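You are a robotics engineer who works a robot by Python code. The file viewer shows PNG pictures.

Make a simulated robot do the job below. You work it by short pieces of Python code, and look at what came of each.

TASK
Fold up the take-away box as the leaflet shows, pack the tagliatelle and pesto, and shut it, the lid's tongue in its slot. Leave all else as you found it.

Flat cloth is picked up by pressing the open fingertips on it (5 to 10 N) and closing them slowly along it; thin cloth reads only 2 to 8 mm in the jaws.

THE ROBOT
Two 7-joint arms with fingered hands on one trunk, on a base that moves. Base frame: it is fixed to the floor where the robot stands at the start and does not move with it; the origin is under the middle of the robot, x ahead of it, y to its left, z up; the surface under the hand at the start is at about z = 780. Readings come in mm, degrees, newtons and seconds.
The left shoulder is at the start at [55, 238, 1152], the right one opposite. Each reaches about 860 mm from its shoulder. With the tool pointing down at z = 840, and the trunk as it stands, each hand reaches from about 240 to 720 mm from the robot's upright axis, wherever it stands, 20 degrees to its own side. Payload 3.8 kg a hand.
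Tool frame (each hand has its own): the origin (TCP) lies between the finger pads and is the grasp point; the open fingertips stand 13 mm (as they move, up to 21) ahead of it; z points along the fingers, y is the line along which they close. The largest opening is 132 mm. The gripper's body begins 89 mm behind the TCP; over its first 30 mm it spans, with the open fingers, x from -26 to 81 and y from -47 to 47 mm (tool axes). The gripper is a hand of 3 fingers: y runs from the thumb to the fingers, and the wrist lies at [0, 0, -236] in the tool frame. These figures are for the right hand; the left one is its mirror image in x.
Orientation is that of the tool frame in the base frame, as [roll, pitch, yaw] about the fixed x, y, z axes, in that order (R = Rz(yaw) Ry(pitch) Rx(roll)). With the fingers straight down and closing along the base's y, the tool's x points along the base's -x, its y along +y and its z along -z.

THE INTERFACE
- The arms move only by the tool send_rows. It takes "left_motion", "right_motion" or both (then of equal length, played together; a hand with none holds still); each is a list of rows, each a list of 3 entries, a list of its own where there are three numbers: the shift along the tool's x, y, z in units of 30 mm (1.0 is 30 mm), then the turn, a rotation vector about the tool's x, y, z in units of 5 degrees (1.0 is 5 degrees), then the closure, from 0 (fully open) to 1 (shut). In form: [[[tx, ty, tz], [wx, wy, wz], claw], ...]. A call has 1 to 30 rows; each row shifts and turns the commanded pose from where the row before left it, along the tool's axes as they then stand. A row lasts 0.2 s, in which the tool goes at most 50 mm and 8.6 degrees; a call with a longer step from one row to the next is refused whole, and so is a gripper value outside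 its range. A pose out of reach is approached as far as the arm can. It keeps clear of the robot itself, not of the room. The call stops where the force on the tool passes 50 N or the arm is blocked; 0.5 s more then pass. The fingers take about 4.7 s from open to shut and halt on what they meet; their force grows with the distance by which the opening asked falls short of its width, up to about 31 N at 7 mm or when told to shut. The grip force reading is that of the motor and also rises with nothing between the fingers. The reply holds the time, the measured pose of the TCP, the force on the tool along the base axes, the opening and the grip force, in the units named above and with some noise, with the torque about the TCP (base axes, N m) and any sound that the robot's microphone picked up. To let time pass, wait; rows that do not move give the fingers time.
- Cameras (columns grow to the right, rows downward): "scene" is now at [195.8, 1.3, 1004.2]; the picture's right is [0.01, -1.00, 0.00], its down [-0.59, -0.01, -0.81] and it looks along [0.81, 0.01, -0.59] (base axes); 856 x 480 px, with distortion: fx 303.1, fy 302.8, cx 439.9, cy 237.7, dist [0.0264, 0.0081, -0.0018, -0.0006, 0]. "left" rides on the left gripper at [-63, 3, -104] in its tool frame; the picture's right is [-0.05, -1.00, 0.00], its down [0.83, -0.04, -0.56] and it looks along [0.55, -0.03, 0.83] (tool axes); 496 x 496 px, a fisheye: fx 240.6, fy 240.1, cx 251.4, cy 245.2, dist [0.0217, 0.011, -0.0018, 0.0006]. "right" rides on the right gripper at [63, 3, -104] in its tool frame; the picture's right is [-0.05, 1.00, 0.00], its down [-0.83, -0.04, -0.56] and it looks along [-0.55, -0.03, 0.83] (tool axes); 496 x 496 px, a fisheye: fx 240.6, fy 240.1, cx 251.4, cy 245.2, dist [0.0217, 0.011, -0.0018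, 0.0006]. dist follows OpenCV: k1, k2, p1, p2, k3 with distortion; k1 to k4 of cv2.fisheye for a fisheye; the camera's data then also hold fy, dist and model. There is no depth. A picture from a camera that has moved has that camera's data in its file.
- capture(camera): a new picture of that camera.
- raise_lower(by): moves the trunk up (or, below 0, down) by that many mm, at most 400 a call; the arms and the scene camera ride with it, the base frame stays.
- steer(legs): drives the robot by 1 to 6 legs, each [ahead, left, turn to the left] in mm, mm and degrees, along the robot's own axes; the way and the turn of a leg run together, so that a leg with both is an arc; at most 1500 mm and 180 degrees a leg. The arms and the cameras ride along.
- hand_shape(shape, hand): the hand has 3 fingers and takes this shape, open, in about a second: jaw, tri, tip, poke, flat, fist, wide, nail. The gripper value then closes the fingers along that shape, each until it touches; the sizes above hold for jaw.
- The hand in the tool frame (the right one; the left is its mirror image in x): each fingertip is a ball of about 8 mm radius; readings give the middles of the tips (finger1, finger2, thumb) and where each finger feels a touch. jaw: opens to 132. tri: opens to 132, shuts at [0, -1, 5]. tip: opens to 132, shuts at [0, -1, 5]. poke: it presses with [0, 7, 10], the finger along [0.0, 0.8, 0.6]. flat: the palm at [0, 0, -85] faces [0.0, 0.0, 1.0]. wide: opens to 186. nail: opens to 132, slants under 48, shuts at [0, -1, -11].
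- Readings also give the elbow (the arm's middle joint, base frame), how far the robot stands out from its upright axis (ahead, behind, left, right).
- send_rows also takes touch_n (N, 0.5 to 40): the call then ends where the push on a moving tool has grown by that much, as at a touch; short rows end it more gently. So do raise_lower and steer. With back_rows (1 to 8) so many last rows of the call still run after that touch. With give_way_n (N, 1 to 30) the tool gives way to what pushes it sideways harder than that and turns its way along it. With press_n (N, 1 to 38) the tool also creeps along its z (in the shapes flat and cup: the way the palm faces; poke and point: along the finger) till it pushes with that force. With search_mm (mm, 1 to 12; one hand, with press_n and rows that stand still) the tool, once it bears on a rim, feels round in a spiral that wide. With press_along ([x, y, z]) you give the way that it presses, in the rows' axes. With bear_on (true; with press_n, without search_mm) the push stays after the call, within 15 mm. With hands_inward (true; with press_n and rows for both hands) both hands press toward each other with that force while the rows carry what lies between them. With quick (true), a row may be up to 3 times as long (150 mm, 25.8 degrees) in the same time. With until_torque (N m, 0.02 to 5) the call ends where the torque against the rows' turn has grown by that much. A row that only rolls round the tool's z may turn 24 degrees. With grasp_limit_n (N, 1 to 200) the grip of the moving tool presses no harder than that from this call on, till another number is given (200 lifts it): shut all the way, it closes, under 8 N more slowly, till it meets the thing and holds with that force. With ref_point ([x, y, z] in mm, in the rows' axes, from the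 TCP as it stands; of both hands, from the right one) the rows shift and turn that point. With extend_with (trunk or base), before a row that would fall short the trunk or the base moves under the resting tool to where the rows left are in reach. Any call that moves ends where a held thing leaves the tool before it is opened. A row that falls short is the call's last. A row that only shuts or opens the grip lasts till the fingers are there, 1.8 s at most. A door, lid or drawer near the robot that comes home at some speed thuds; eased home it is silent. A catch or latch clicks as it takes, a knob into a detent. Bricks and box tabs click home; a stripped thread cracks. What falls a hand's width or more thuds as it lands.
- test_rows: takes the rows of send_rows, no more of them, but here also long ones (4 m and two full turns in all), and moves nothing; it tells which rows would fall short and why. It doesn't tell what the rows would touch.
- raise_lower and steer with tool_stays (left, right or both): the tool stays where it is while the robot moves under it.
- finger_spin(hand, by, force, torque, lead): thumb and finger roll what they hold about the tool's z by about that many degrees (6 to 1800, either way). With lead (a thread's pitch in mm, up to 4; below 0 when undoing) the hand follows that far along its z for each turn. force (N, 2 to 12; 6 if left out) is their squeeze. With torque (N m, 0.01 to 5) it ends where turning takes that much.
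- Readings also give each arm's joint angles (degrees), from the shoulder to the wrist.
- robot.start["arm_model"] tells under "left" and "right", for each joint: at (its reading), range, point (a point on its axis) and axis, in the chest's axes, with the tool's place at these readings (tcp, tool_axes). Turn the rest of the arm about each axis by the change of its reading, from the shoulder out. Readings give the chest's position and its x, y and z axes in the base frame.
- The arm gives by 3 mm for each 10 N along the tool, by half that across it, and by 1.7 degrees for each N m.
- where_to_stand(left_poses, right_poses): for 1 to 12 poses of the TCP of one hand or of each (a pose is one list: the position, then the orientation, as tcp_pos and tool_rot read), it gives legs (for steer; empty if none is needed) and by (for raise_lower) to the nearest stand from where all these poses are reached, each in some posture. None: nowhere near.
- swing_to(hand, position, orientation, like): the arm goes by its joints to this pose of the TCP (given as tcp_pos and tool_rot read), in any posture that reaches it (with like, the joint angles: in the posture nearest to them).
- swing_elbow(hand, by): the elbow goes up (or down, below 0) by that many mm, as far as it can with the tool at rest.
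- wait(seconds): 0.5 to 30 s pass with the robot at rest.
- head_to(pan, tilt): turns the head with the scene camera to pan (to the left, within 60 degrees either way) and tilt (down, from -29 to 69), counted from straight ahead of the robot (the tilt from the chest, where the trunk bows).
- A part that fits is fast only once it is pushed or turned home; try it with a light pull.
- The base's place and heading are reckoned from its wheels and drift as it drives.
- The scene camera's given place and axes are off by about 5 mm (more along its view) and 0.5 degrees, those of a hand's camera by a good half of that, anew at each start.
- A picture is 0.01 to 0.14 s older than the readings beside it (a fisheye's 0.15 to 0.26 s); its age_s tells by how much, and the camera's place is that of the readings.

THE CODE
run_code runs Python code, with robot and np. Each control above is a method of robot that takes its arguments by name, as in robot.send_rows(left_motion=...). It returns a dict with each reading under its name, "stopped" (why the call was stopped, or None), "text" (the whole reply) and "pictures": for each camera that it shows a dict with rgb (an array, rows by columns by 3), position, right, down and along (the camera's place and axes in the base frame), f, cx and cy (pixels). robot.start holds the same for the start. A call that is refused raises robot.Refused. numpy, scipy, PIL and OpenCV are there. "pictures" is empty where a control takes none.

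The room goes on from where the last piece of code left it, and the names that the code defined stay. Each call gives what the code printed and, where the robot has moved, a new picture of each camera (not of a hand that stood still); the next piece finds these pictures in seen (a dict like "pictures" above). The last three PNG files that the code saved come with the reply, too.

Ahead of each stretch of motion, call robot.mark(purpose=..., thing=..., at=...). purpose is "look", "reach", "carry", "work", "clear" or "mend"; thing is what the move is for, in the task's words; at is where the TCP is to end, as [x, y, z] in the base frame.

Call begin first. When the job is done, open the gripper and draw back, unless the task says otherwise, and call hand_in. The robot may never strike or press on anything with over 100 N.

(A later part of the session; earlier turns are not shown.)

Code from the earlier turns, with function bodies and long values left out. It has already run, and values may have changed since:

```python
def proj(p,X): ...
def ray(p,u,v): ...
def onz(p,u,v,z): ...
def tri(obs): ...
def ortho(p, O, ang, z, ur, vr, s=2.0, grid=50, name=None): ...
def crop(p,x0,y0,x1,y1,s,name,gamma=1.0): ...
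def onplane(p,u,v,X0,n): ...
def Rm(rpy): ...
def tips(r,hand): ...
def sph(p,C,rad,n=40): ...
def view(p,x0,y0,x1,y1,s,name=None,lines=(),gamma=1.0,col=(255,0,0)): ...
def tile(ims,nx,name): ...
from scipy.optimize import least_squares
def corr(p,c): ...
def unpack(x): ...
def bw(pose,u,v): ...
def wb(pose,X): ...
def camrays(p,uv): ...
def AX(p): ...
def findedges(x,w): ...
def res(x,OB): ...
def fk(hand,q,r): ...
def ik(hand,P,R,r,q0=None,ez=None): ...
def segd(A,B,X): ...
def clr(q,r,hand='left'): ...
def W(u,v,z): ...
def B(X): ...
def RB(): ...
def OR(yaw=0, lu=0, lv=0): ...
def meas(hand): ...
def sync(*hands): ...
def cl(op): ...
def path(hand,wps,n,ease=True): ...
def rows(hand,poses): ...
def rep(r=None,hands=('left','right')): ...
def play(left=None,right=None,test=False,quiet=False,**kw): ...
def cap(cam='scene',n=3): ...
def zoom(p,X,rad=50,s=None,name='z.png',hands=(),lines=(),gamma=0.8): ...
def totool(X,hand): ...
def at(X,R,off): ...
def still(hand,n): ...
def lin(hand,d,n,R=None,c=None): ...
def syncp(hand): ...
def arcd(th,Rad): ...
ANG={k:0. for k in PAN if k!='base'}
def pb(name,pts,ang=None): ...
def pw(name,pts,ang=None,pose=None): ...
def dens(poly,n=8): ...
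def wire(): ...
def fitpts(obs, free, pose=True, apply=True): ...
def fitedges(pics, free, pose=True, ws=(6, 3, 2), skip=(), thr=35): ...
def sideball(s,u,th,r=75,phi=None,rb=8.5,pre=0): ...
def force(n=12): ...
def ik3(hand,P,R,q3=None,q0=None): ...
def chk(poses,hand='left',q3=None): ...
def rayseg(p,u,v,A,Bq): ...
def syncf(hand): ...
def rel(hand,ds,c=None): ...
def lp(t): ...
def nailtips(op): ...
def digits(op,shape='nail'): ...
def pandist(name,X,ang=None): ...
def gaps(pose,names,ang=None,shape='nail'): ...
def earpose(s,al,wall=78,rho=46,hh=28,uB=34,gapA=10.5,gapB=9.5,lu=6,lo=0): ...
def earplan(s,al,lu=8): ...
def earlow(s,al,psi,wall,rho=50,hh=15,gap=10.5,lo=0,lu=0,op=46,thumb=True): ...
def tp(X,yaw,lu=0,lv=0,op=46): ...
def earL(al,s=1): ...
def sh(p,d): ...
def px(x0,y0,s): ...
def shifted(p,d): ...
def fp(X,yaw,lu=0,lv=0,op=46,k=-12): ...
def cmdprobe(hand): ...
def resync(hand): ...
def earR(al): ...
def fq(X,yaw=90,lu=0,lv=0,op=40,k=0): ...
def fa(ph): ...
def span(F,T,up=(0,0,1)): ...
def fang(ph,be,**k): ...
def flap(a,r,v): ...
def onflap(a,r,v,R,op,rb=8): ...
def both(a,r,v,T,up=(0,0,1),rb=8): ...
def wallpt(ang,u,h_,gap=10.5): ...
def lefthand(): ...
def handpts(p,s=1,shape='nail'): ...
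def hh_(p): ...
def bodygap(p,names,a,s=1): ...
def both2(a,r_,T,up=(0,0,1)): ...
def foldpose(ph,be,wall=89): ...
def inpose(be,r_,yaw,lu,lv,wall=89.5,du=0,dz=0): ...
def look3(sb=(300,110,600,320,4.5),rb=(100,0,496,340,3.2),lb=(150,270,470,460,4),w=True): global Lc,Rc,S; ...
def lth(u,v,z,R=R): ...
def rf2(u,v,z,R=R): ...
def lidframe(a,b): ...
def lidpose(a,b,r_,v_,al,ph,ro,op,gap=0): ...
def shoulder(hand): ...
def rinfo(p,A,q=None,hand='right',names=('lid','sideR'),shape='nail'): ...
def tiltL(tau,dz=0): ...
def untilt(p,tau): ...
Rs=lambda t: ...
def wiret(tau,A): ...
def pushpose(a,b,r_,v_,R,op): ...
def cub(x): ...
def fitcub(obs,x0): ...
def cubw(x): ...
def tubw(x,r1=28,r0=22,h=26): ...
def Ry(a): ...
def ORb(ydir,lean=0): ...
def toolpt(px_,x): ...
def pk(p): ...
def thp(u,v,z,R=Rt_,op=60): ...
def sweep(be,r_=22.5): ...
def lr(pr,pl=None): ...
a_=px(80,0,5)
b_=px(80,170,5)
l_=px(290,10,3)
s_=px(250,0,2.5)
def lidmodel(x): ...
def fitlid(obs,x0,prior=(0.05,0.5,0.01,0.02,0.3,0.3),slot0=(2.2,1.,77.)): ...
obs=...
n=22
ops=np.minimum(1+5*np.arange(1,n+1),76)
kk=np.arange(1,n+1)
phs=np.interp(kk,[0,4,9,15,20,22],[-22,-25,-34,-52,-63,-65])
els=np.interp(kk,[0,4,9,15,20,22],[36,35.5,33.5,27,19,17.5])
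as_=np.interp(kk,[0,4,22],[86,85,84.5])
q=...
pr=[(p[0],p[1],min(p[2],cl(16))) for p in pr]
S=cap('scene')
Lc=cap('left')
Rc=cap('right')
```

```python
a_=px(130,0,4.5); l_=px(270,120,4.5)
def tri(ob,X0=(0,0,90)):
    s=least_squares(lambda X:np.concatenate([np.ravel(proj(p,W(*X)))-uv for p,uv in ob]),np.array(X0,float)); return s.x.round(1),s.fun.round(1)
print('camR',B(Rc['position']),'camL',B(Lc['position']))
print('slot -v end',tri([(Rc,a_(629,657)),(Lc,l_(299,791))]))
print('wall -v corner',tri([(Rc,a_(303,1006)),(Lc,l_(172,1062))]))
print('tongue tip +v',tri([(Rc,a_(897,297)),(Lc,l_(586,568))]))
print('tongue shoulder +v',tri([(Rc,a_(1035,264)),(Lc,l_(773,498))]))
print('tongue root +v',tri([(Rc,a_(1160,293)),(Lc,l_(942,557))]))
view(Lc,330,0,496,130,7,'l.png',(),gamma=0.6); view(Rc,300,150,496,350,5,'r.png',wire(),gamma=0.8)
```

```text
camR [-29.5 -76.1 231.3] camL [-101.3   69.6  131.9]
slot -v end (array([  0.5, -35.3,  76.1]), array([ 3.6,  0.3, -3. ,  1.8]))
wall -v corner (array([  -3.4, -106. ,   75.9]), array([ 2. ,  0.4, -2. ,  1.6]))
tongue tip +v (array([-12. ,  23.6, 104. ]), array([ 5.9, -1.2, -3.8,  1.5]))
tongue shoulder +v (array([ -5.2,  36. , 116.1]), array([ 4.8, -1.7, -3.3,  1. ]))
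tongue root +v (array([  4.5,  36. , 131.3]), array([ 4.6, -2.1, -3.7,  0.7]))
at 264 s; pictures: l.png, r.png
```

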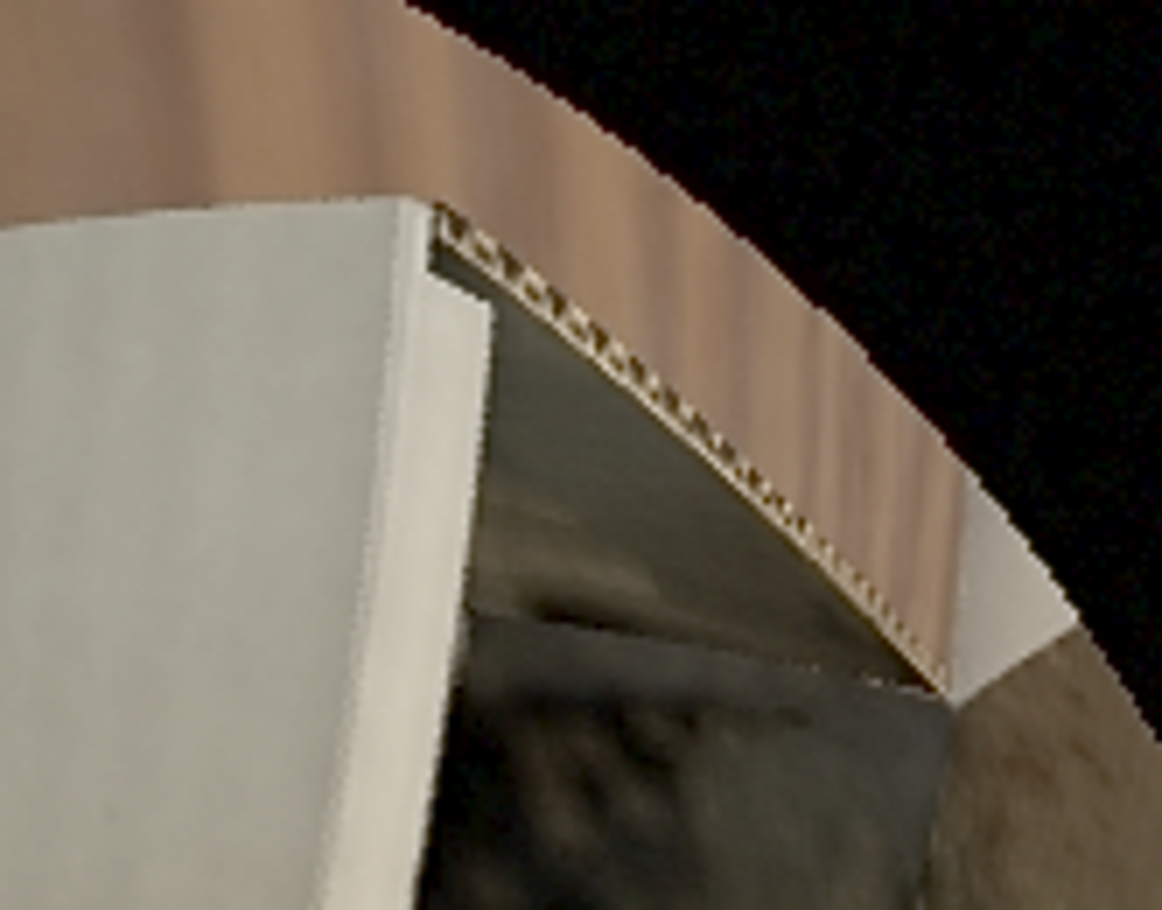

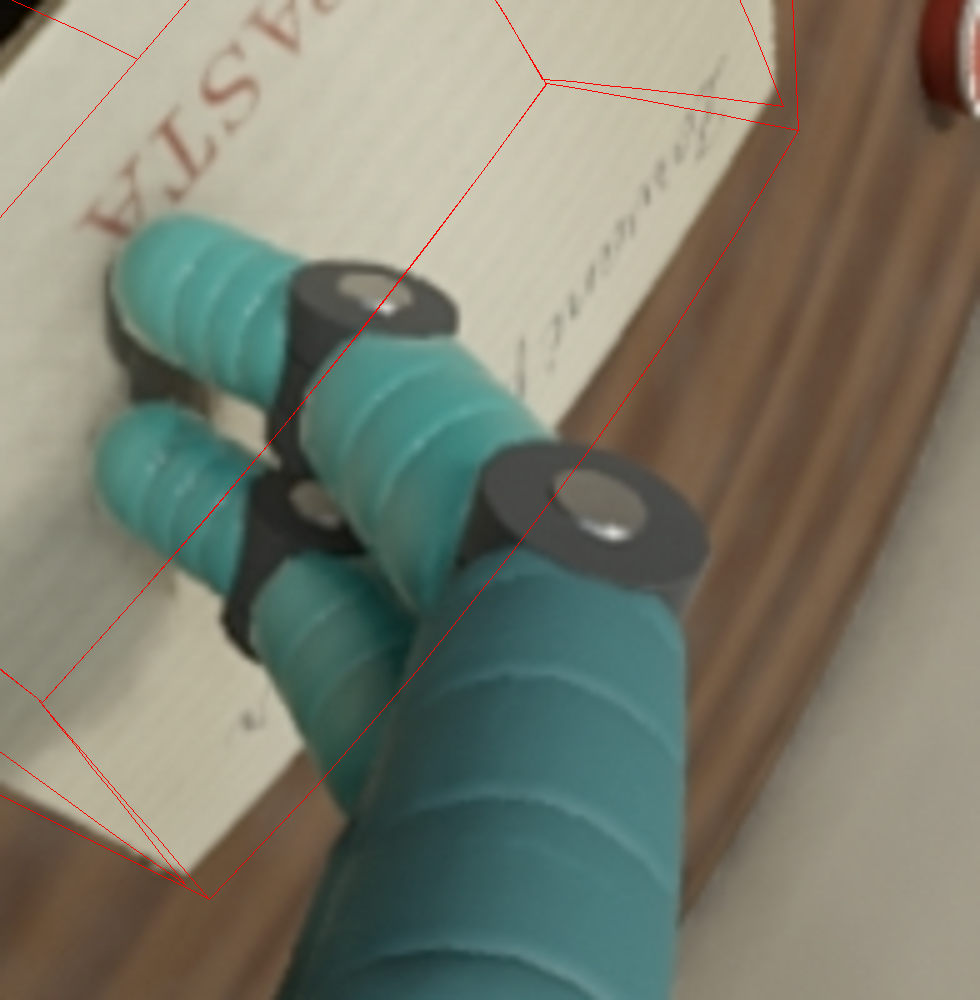

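```python
def tri2(ob,X0=(0,90)):
    s=least_squares(lambda X:np.concatenate([np.ravel(proj(p,W(X[0],v,X[1])))-uv for p,v,uv in ob]),np.array(X0,float)); return s.x.round(1),s.fun.round(1)
for hw in (8,10):
    print('DIP',tri2([(Rc,9-hw,a_(697,390)),(Lc,9+hw,l_(375,548))]),tri2([(Rc,9-hw,a_(697,390))])[0],tri2([(Lc,9+hw,l_(375,548))])[0])
    print('PIP',tri2([(Rc,9-hw-1,a_(765,280)),(Lc,9+hw+1,l_(650,768))]),tri2([(Rc,9-hw-1,a_(765,280))])[0],tri2([(Lc,9+hw+1,l_(650,768))])[0])
print('tip',tri([(Rc,a_(712,420)),(Lc,l_(252,520))]))
print('f1',tri([(Rc,a_(437,212)),(Lc,(171,206.5))]),'f2',tri([(Rc,a_(355,288)),(Lc,(177,246))]))
P,R=meas('left'); d=digits(60,'jaw')[2]; print(np.c_[B(P+d[0]@R.T),d[1]].round(1)[:10])
view(Rc,255,40,345,120,12,'r.png',(),gamma=0.6); view(Lc,295,205,405,305,10,'l.png',(),gamma=0.55)
```

```text
DIP (array([-19.2,  85.7]), array([ 7.5, -1.1, -4.3,  2.2])) [-21.6  76.8] [-15.7  85.5]
PIP (array([-25.3, 119.8]), array([ 8. , -1.6, -5.4,  2.4])) [-27.3 113.2] [-21.9 120.6]
DIP (array([-20.6,  87.1]), array([ 4.8, -1.4, -2.5,  0.8])) [-21.8  80.9] [-19.   87.3]
PIP (array([-26.5, 120.5]), array([ 4.6, -1.6, -2.8,  0.8])) [-27.3 116.3] [-25. 121.]
tip (array([-13.1,   7.6,  66. ]), array([ 5.5,  0.1, -3.5,  2. ]))
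f1 (array([-77.7,  20.2,  23.1]), array([ 3.1,  1.1, -1.5,  1.1])) f2 (array([-77.6,  -3.2,  23.5]), array([ 2.8,  1.1, -1.6,  1.2]))
[[-12.9   9.3  66.6   8.5]
 [-14.5   9.3  73.7   8.8]
 [-16.    9.3  80.9   9.2]
 [-17.6   9.3  88.1   9.5]
 [-19.    9.3  94.6   9.8]
 [-20.5   9.3 101.1  10.1]
 [-22.    9.3 107.7  10.4]
 [-23.5   9.3 114.2  10.7]
 [-25.    9.3 120.7  11. ]
 [-31.9   9.3 123.8  11. ]]
at 264 s; pictures: r.png, l.png
```

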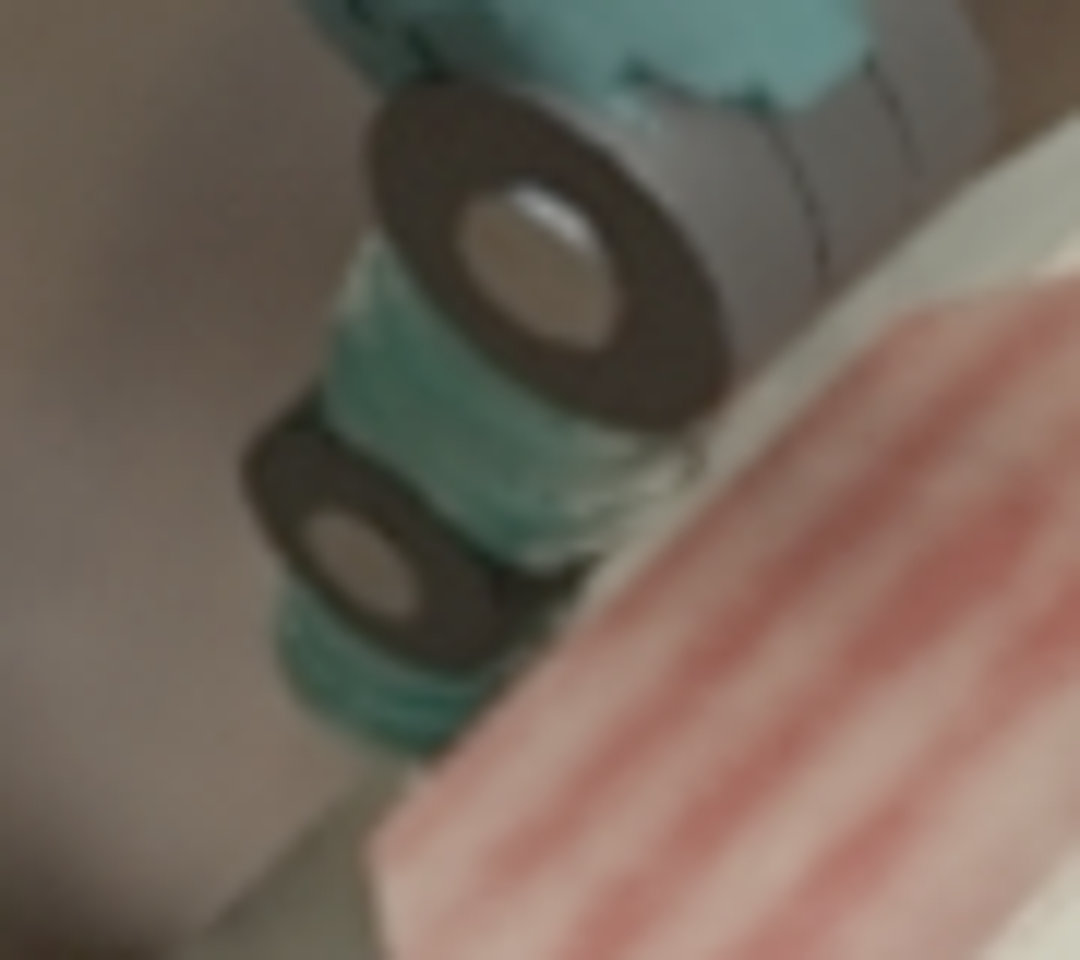

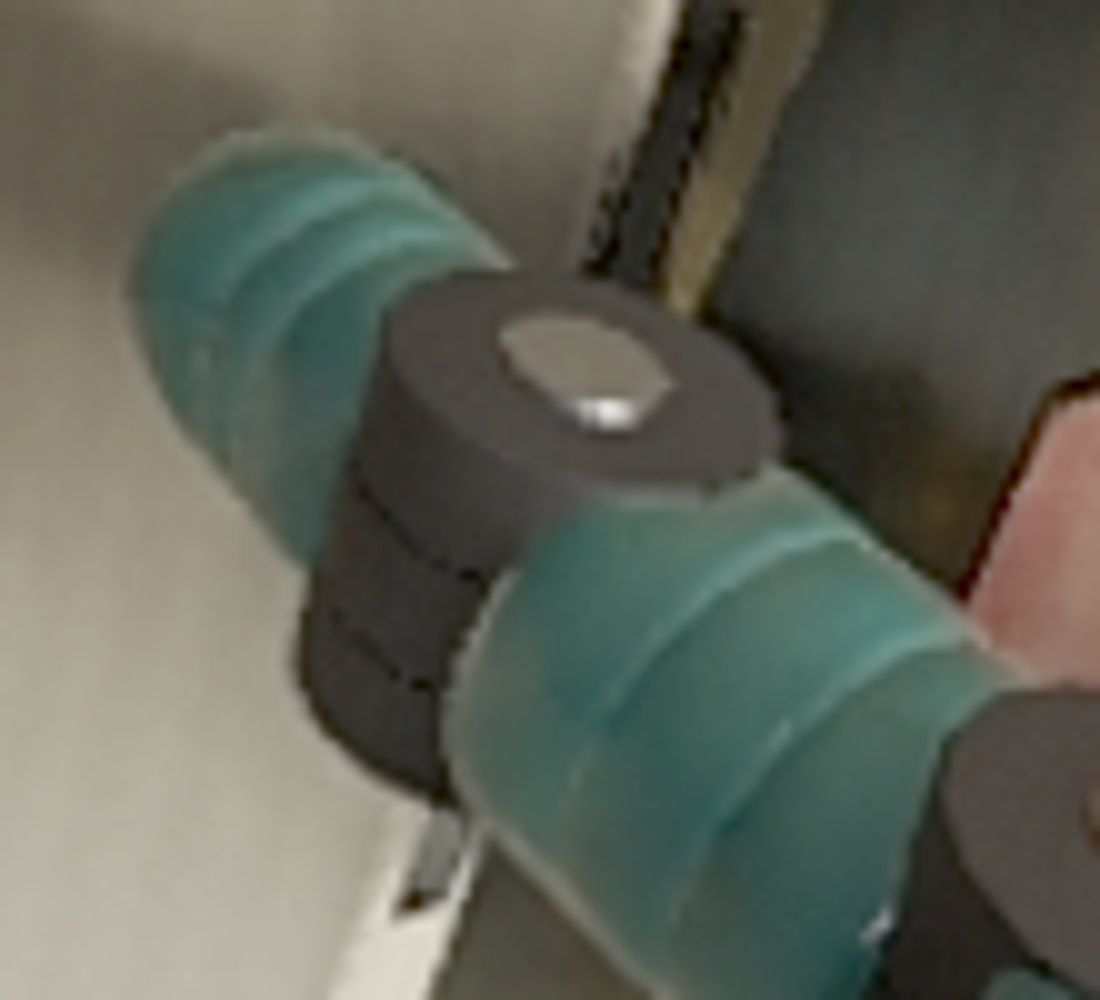

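```python
R30=OR(90,-30)
from scipy.interpolate import PchipInterpolator
k=np.arange(1,17)
UZ=PchipInterpolator([0,3,6,9,12,16],[[-12,64],[-21,68],[-25,82],[-24,91],[-18,91],[-12.5,91]])(k); lean=np.interp(k,[0,4,16],[-32,-30,-30])
pl=[thp(u,7,z,OR(90,l)) for (u,z),l in zip(UZ,lean)]
els=PchipInterpolator([0,3,6,9,16],[17.5,17.3,14,10.6,10.6])(k); as_=np.interp(els,[10.6,17.5],[83.8,84.5])
pr=[lidpose(a,180-a-el,132,-58+np.interp(el,[10.6,17.5],[2,0]),-40,-65,0,76)[0] for a,el in zip(as_,els)]
print(min(lr(a,b) for a,b in zip(pr,pl))); chk(pl[::5])
play(left=pl,right=pr,test=True)
```

```text
51.709946445893365
[-51.2   7.   48. ] [ 126.9   24.9 -123.1  123.7 -127.1   61.4  143.3] 0.0 [ 362.   198.9 1266. ] [217.7 163.8 175.6]
[-61.    7.   66.4] [ 131.3   25.5 -123.1  126.  -123.1   58.6  143.1] 0.0 [ 352.6  195.9 1291. ] [239.4 181.4 176.4]
[-56.2   7.   75.4] [ 132.8   26.5 -123.1  125.9 -121.6   57.6  141.6] 0.0 [ 349.2  199.  1300. ] [246.3 185.4 178.1]
[-48.5   7.   75.4] [ 132.3   27.2 -123.1  124.7 -121.3   57.1  139.9] 0.0 [ 350.4  203.4 1298.4] [244.3 181.8 179.3]
every row is in reach
left fingertips at the last pose, as now bent (base frame): [[387.0, 43.0, 836.0], [389.0, 19.0, 836.0], [454.0, 35.0, 875.0]]
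right fingertips at the last pose, as now bent (base frame): [[505.0, -15.0, 894.0], [524.0, -29.0, 890.0], [457.0, -90.0, 864.0]]
at 264 s; pictures: scene
```

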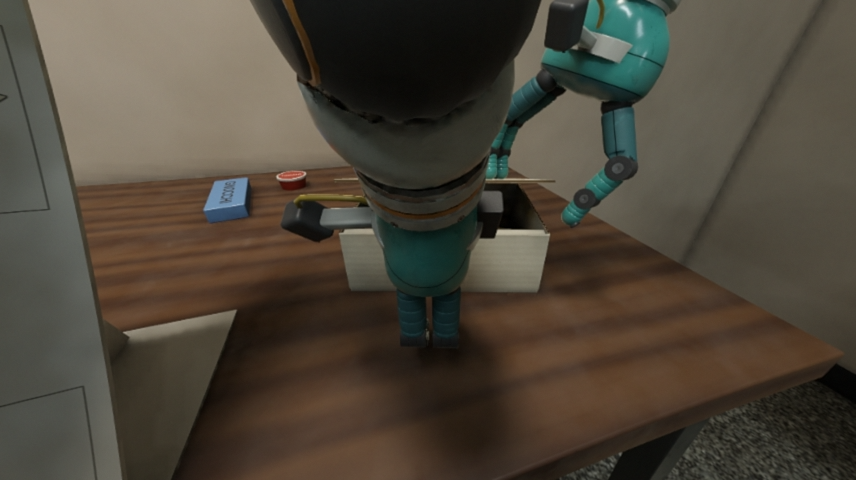

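```python
robot.mark(purpose="work",thing="the lid's tongue",at=[float(x) for x in pl[-1][0]])
r=play(left=pl,right=pr)
S=cap('scene');Lc=cap('left');Rc=cap('right')
view(Rc,180,20,400,240,6,'r.png',(),gamma=0.7); view(Lc,240,170,420,350,7,'l.png',(),gamma=0.6)
```

```text
t 268.0 stopped None
  left tcp [-49.7   8.6  74.6] err [-1.1  1.6 -0.8] F [-0.6  0.7  0.2] op 59.5 gf 0.1 
     tips [[-80.1, 21.7, 52.4], [-79.8, -3.8, 51.3], [-13.6, 7.5, 89.1]] q [129.9, 29.1, -121.1, 125.4, -122.3, 59.5, 138.0]
  right tcp [ 13.4 -85.8  99.4] err [-0.8  3.1 -2.8] F [-0.4 -0.8  1.9] op 76.3 gf 0.0 
     tips [[35.3, -44.9, 110.6], [52.4, -59.8, 107.6], [-16.4, -117.0, 81.0]] q [102.4, 56.5, -90.9, 105.6, -85.7, 52.2, -161.7]
  Lelbow [353.9, 216.6, 1287.8] clr [235.1 174.1 176.9] chest [11.3, 0.8, 1149.5]
  >> left_touch: [-, -, [-5.5, -43.4, 14.1]]
  >> right_touch: [[14.0, 45.8, 12.8], -, -]
  >> left joints allow a turn about the tool's z of: [350.0, -90.0]
  >> right joints allow a turn about the tool's z of: [360.0, -10.0]
at 268 s; pictures: scene, right, left, r.png, l.png
```

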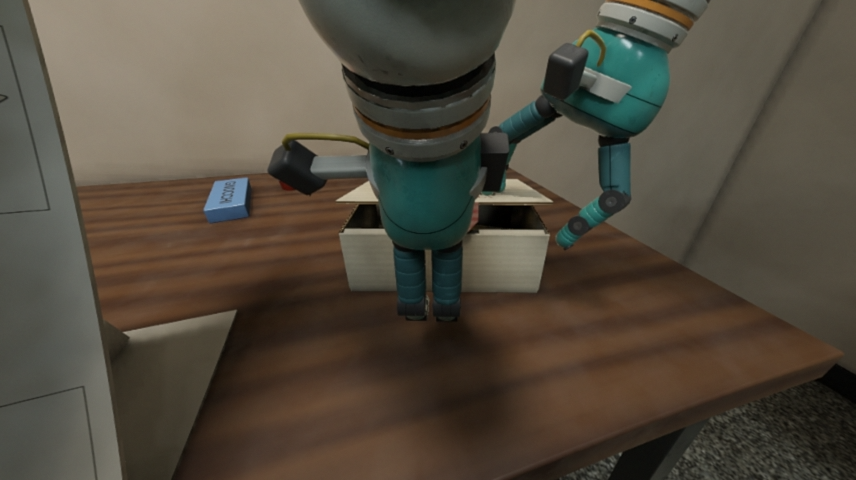

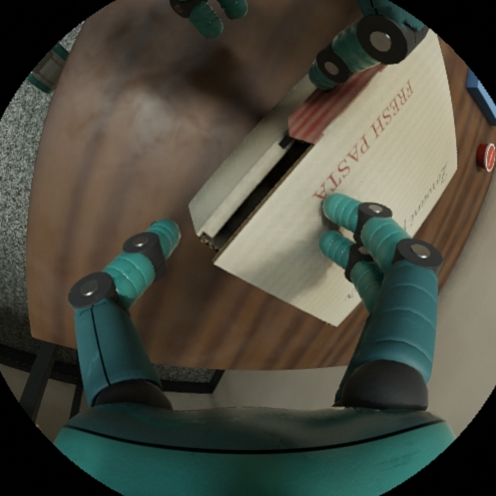

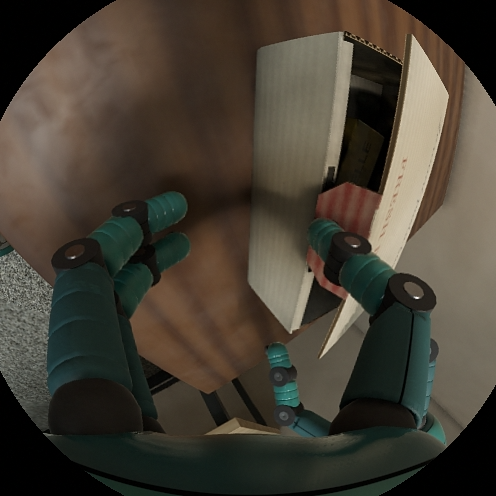

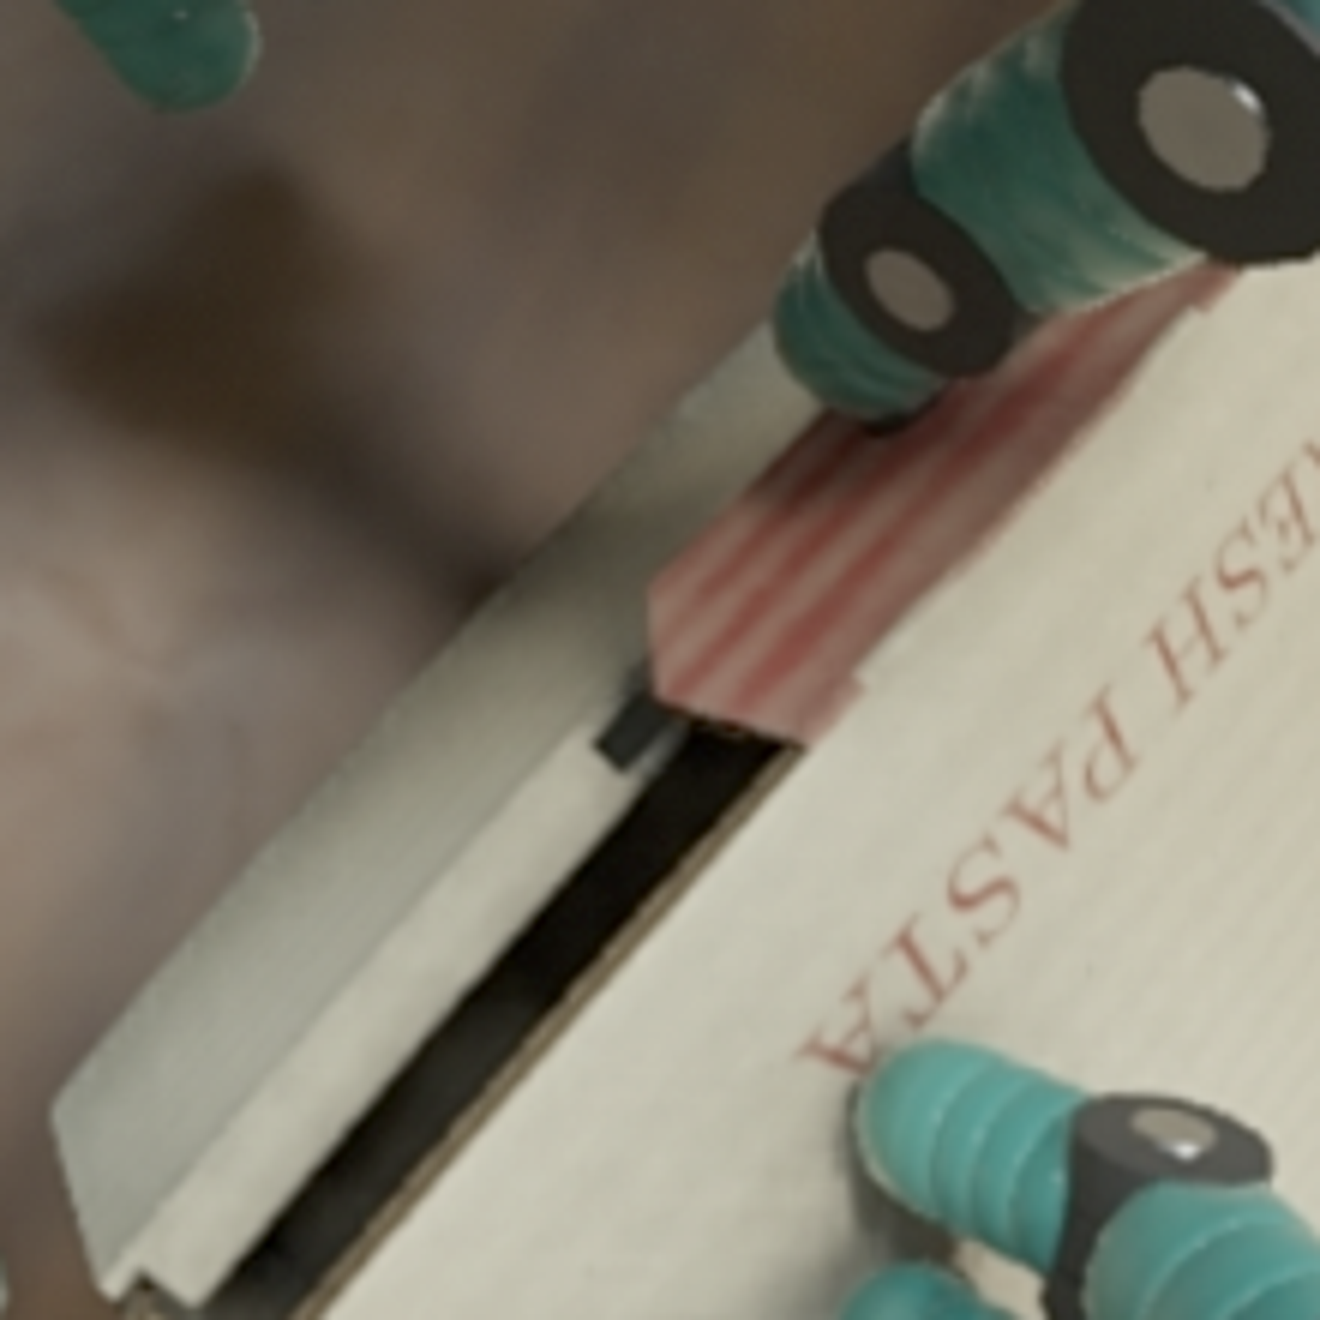

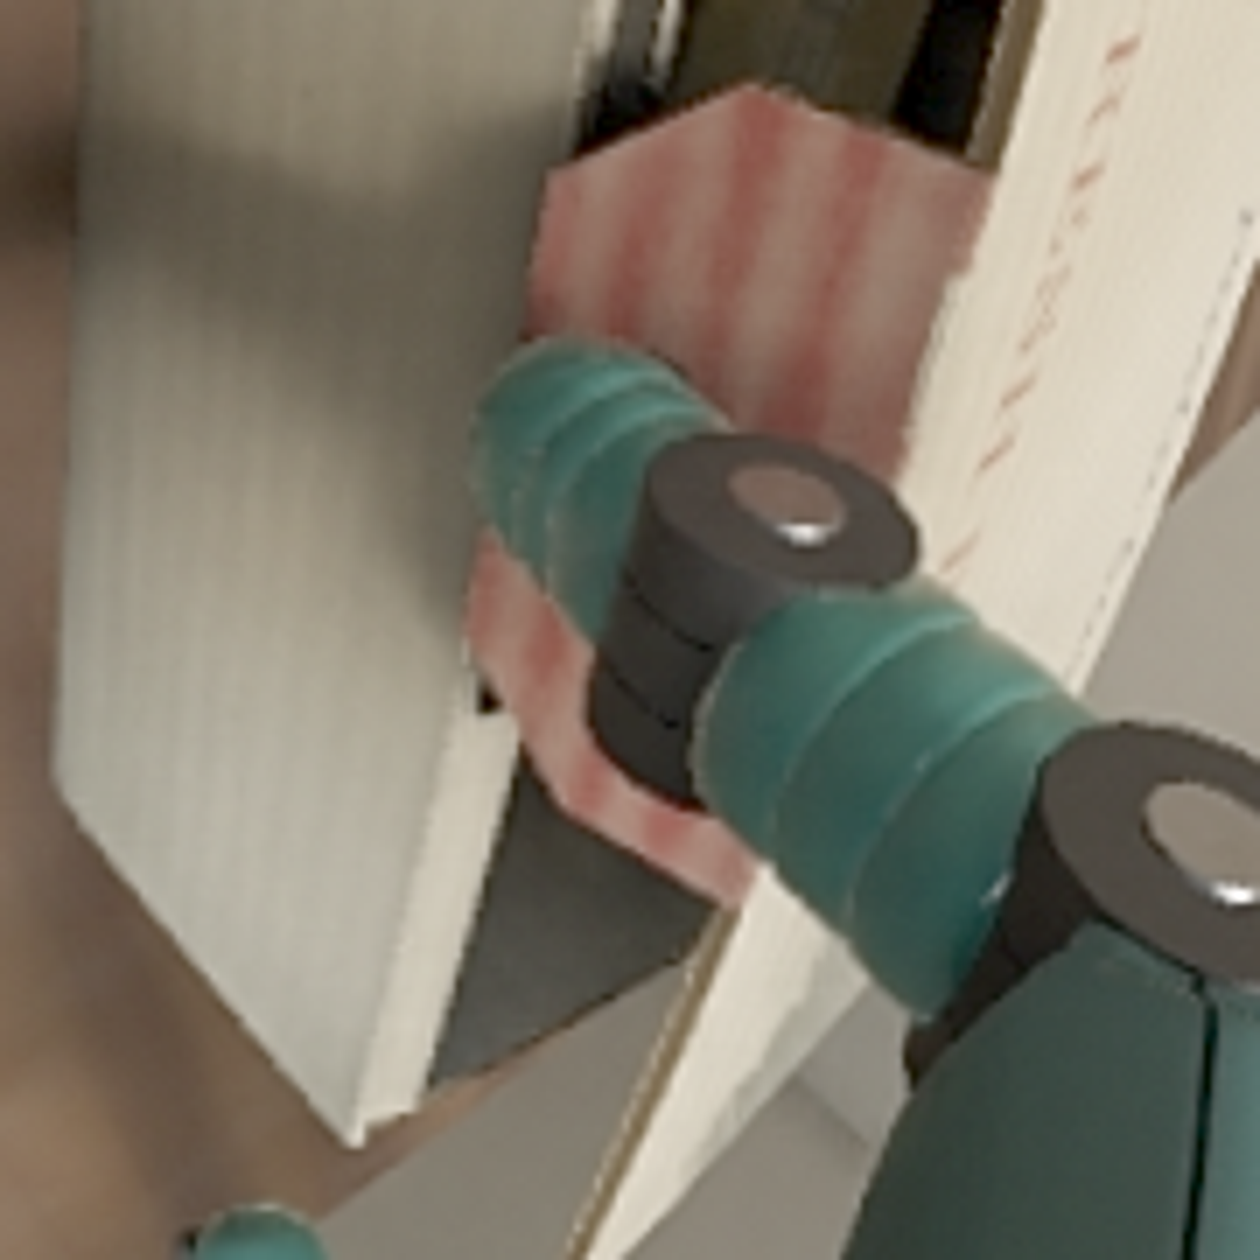

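```python
a_=px(180,20,6); l_=px(240,170,7)
print('slot -v end outer',tri([(Rc,a_(594,745)),(Lc,l_(478,714))]))
print('slot -v end inner',tri([(Rc,a_(622,771)),(Lc,l_(503,710))]))
print('wall -v corner',tri([(Rc,a_(106,1293)),(Lc,l_(352,1146))]))
print('tongue tip -v',tri([(Rc,a_(647,590)),(Lc,l_(466,645))]))
print('tongue shoulder -v',tri([(Rc,a_(656,697)),(Lc,l_(556,805))]))
print('tongue root -v',tri([(Rc,a_(812,744)),(Lc,l_(740,910))]))
P,R=meas('left'); print('touch',B(P+R@np.array([-5.5,-43.4,14.1])))
view(S,420,170,560,300,8,'s.png',(),gamma=0.7); view(Lc,280,20,460,220,6,'l.png',(),gamma=0.6)
```

```text
slot -v end outer (array([ -0. , -35.9,  76.3]), array([ 1. ,  0.3, -1.2,  0.4]))
slot -v end inner (array([  3.3, -36. ,  77. ]), array([ 0.5,  0.1, -0.5,  0.2]))
wall -v corner (array([  -1.5, -106.9,   76.4]), array([ 0.2,  0.1, -0.3,  0.1]))
tongue tip -v (array([ -7.7, -22.3,  79.5]), array([ 1.1,  0.3, -1.2,  0.5]))
tongue shoulder -v (array([ -4.2, -33.6,  91.8]), array([ 0.8,  0.2, -1. ,  0.3]))
tongue root -v (array([  0.9, -33.3, 110.6]), array([ 0.9,  0.2, -1.2,  0.3]))
touch [-5.  13.7 83.9]
at 268 s; pictures: s.png, l.png
```

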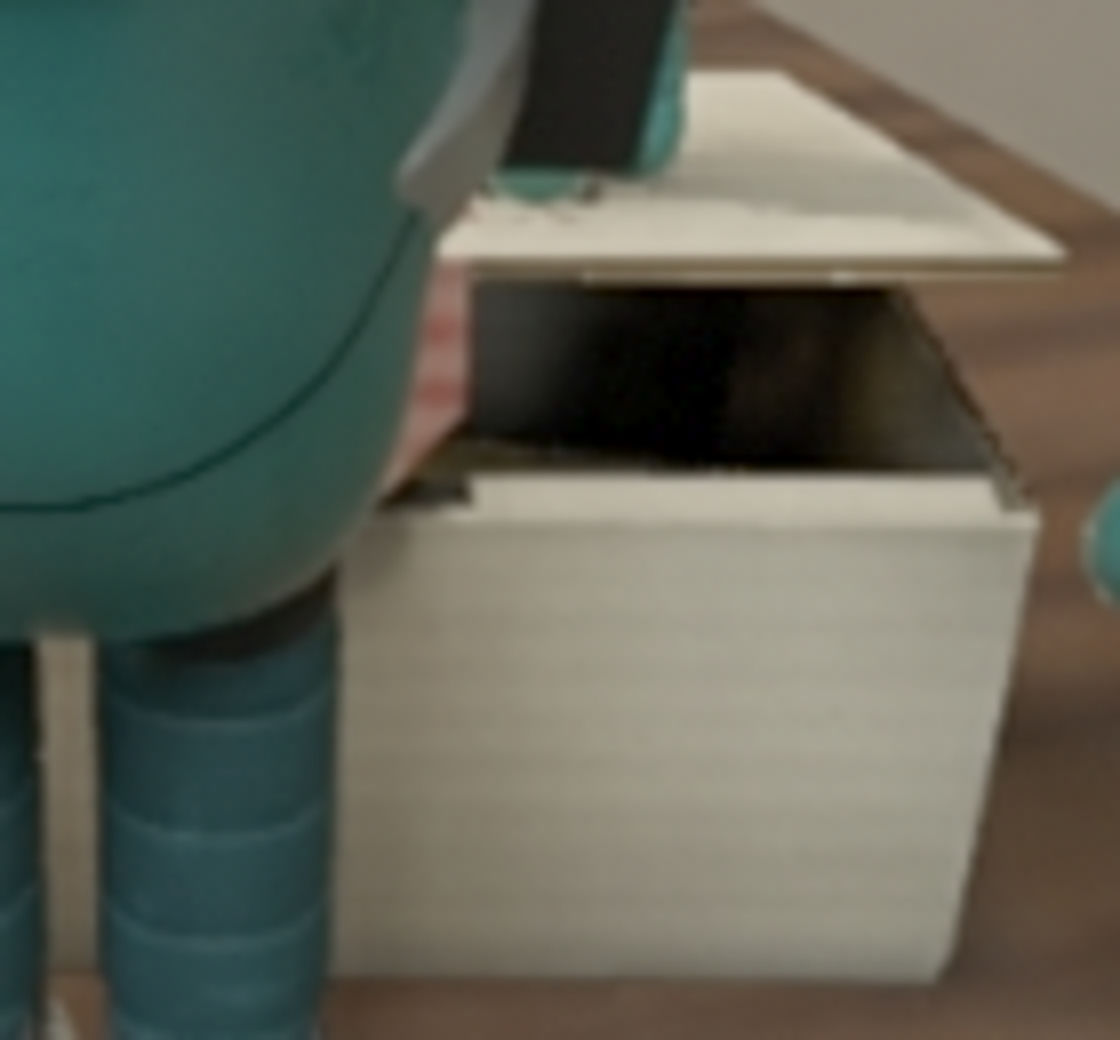

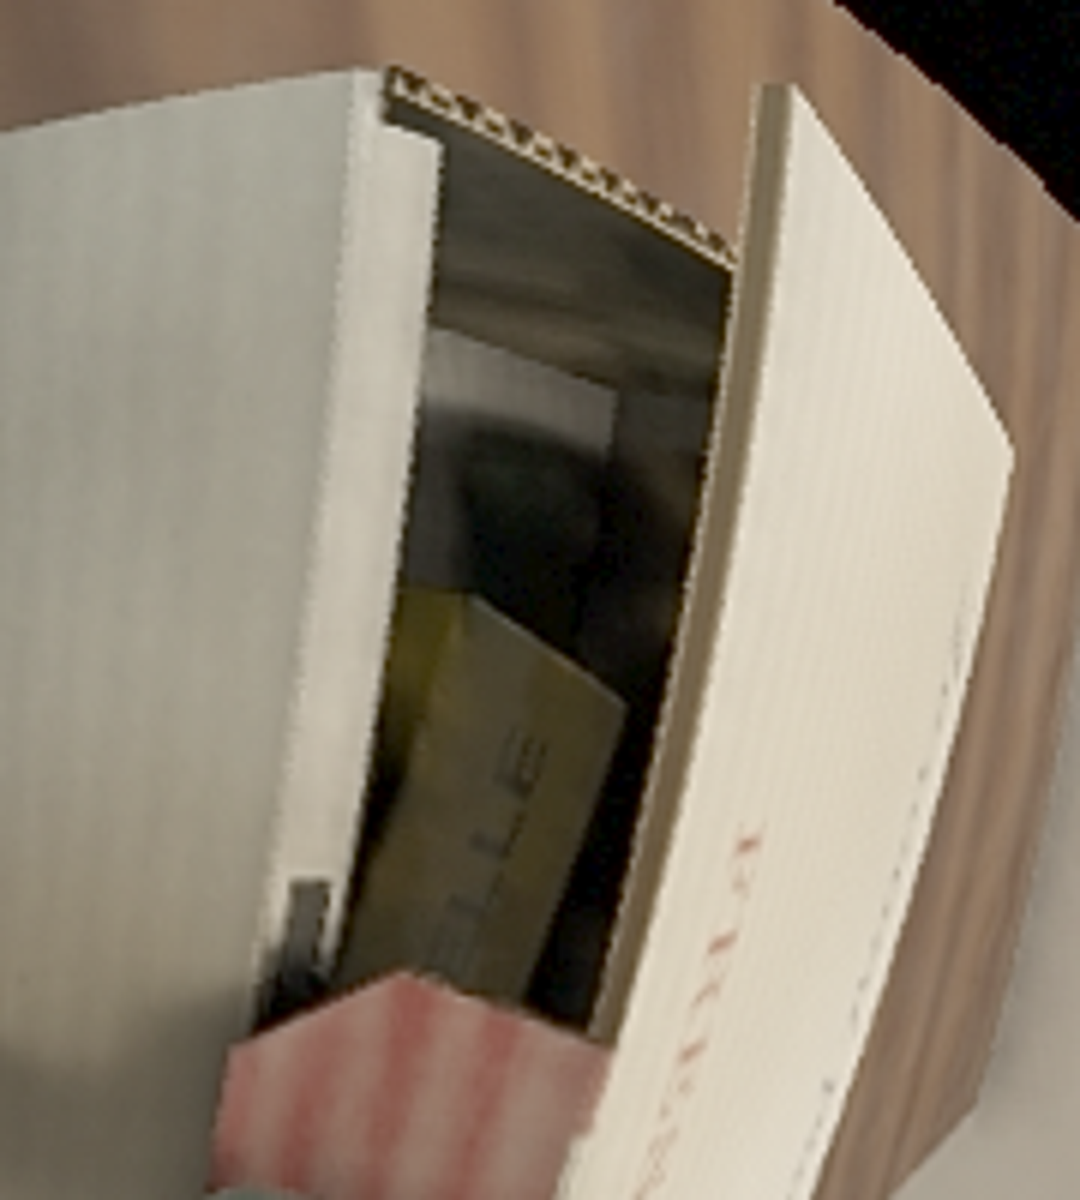

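```python
pl=path('left',[thp(-5.0,7,90.7,R30)],5)
robot.mark(purpose="work",thing="the lid's tongue",at=[float(x) for x in pl[-1][0]])
r=play(left=pl)
S=cap('scene');Lc=cap('left');Rc=cap('right')
view(Rc,260,70,360,170,12,'r.png',(),gamma=0.6); view(Lc,270,160,400,310,9,'l.png',(),gamma=0.6); view(S,440,190,520,260,12,'s.png',(),gamma=0.7)
```

```text
t 269.3 stopped None
  left tcp [-41.9   7.7  74. ] err [-0.9  0.7 -1.1] F [-1.8  0.4 -0.6] op 60.1 gf 0.1 
     tips [[-72.3, 20.9, 51.8], [-72.0, -4.6, 50.7], [-6.1, 6.9, 91.3]] q [129.6, 29.5, -121.3, 124.1, -122.0, 58.8, 136.5]
  right tcp [ 13.5 -85.8  99.5] err [-0.7  3.1 -2.7] F [1.4 0.2 1.6] op 75.9 gf 0.1 
     tips [[35.9, -44.2, 111.8], [52.5, -59.8, 107.8], [-16.3, -116.9, 81.0]] q [102.4, 56.5, -90.9, 105.5, -85.6, 52.2, -161.7]
  Lelbow [355.1, 218.0, 1290.0] clr [233.8 171.1 178.2] chest [11.3, 0.9, 1149.5]
  >> left_touch: [-, -, [0.4, -46.4, 7.9]]
  >> right_touch: [[13.6, 46.6, 12.6], -, -]
  >> left joints allow a turn about the tool's z of: [340.0, -90.0]
at 269 s; pictures: scene, left, r.png, l.png, s.png
```

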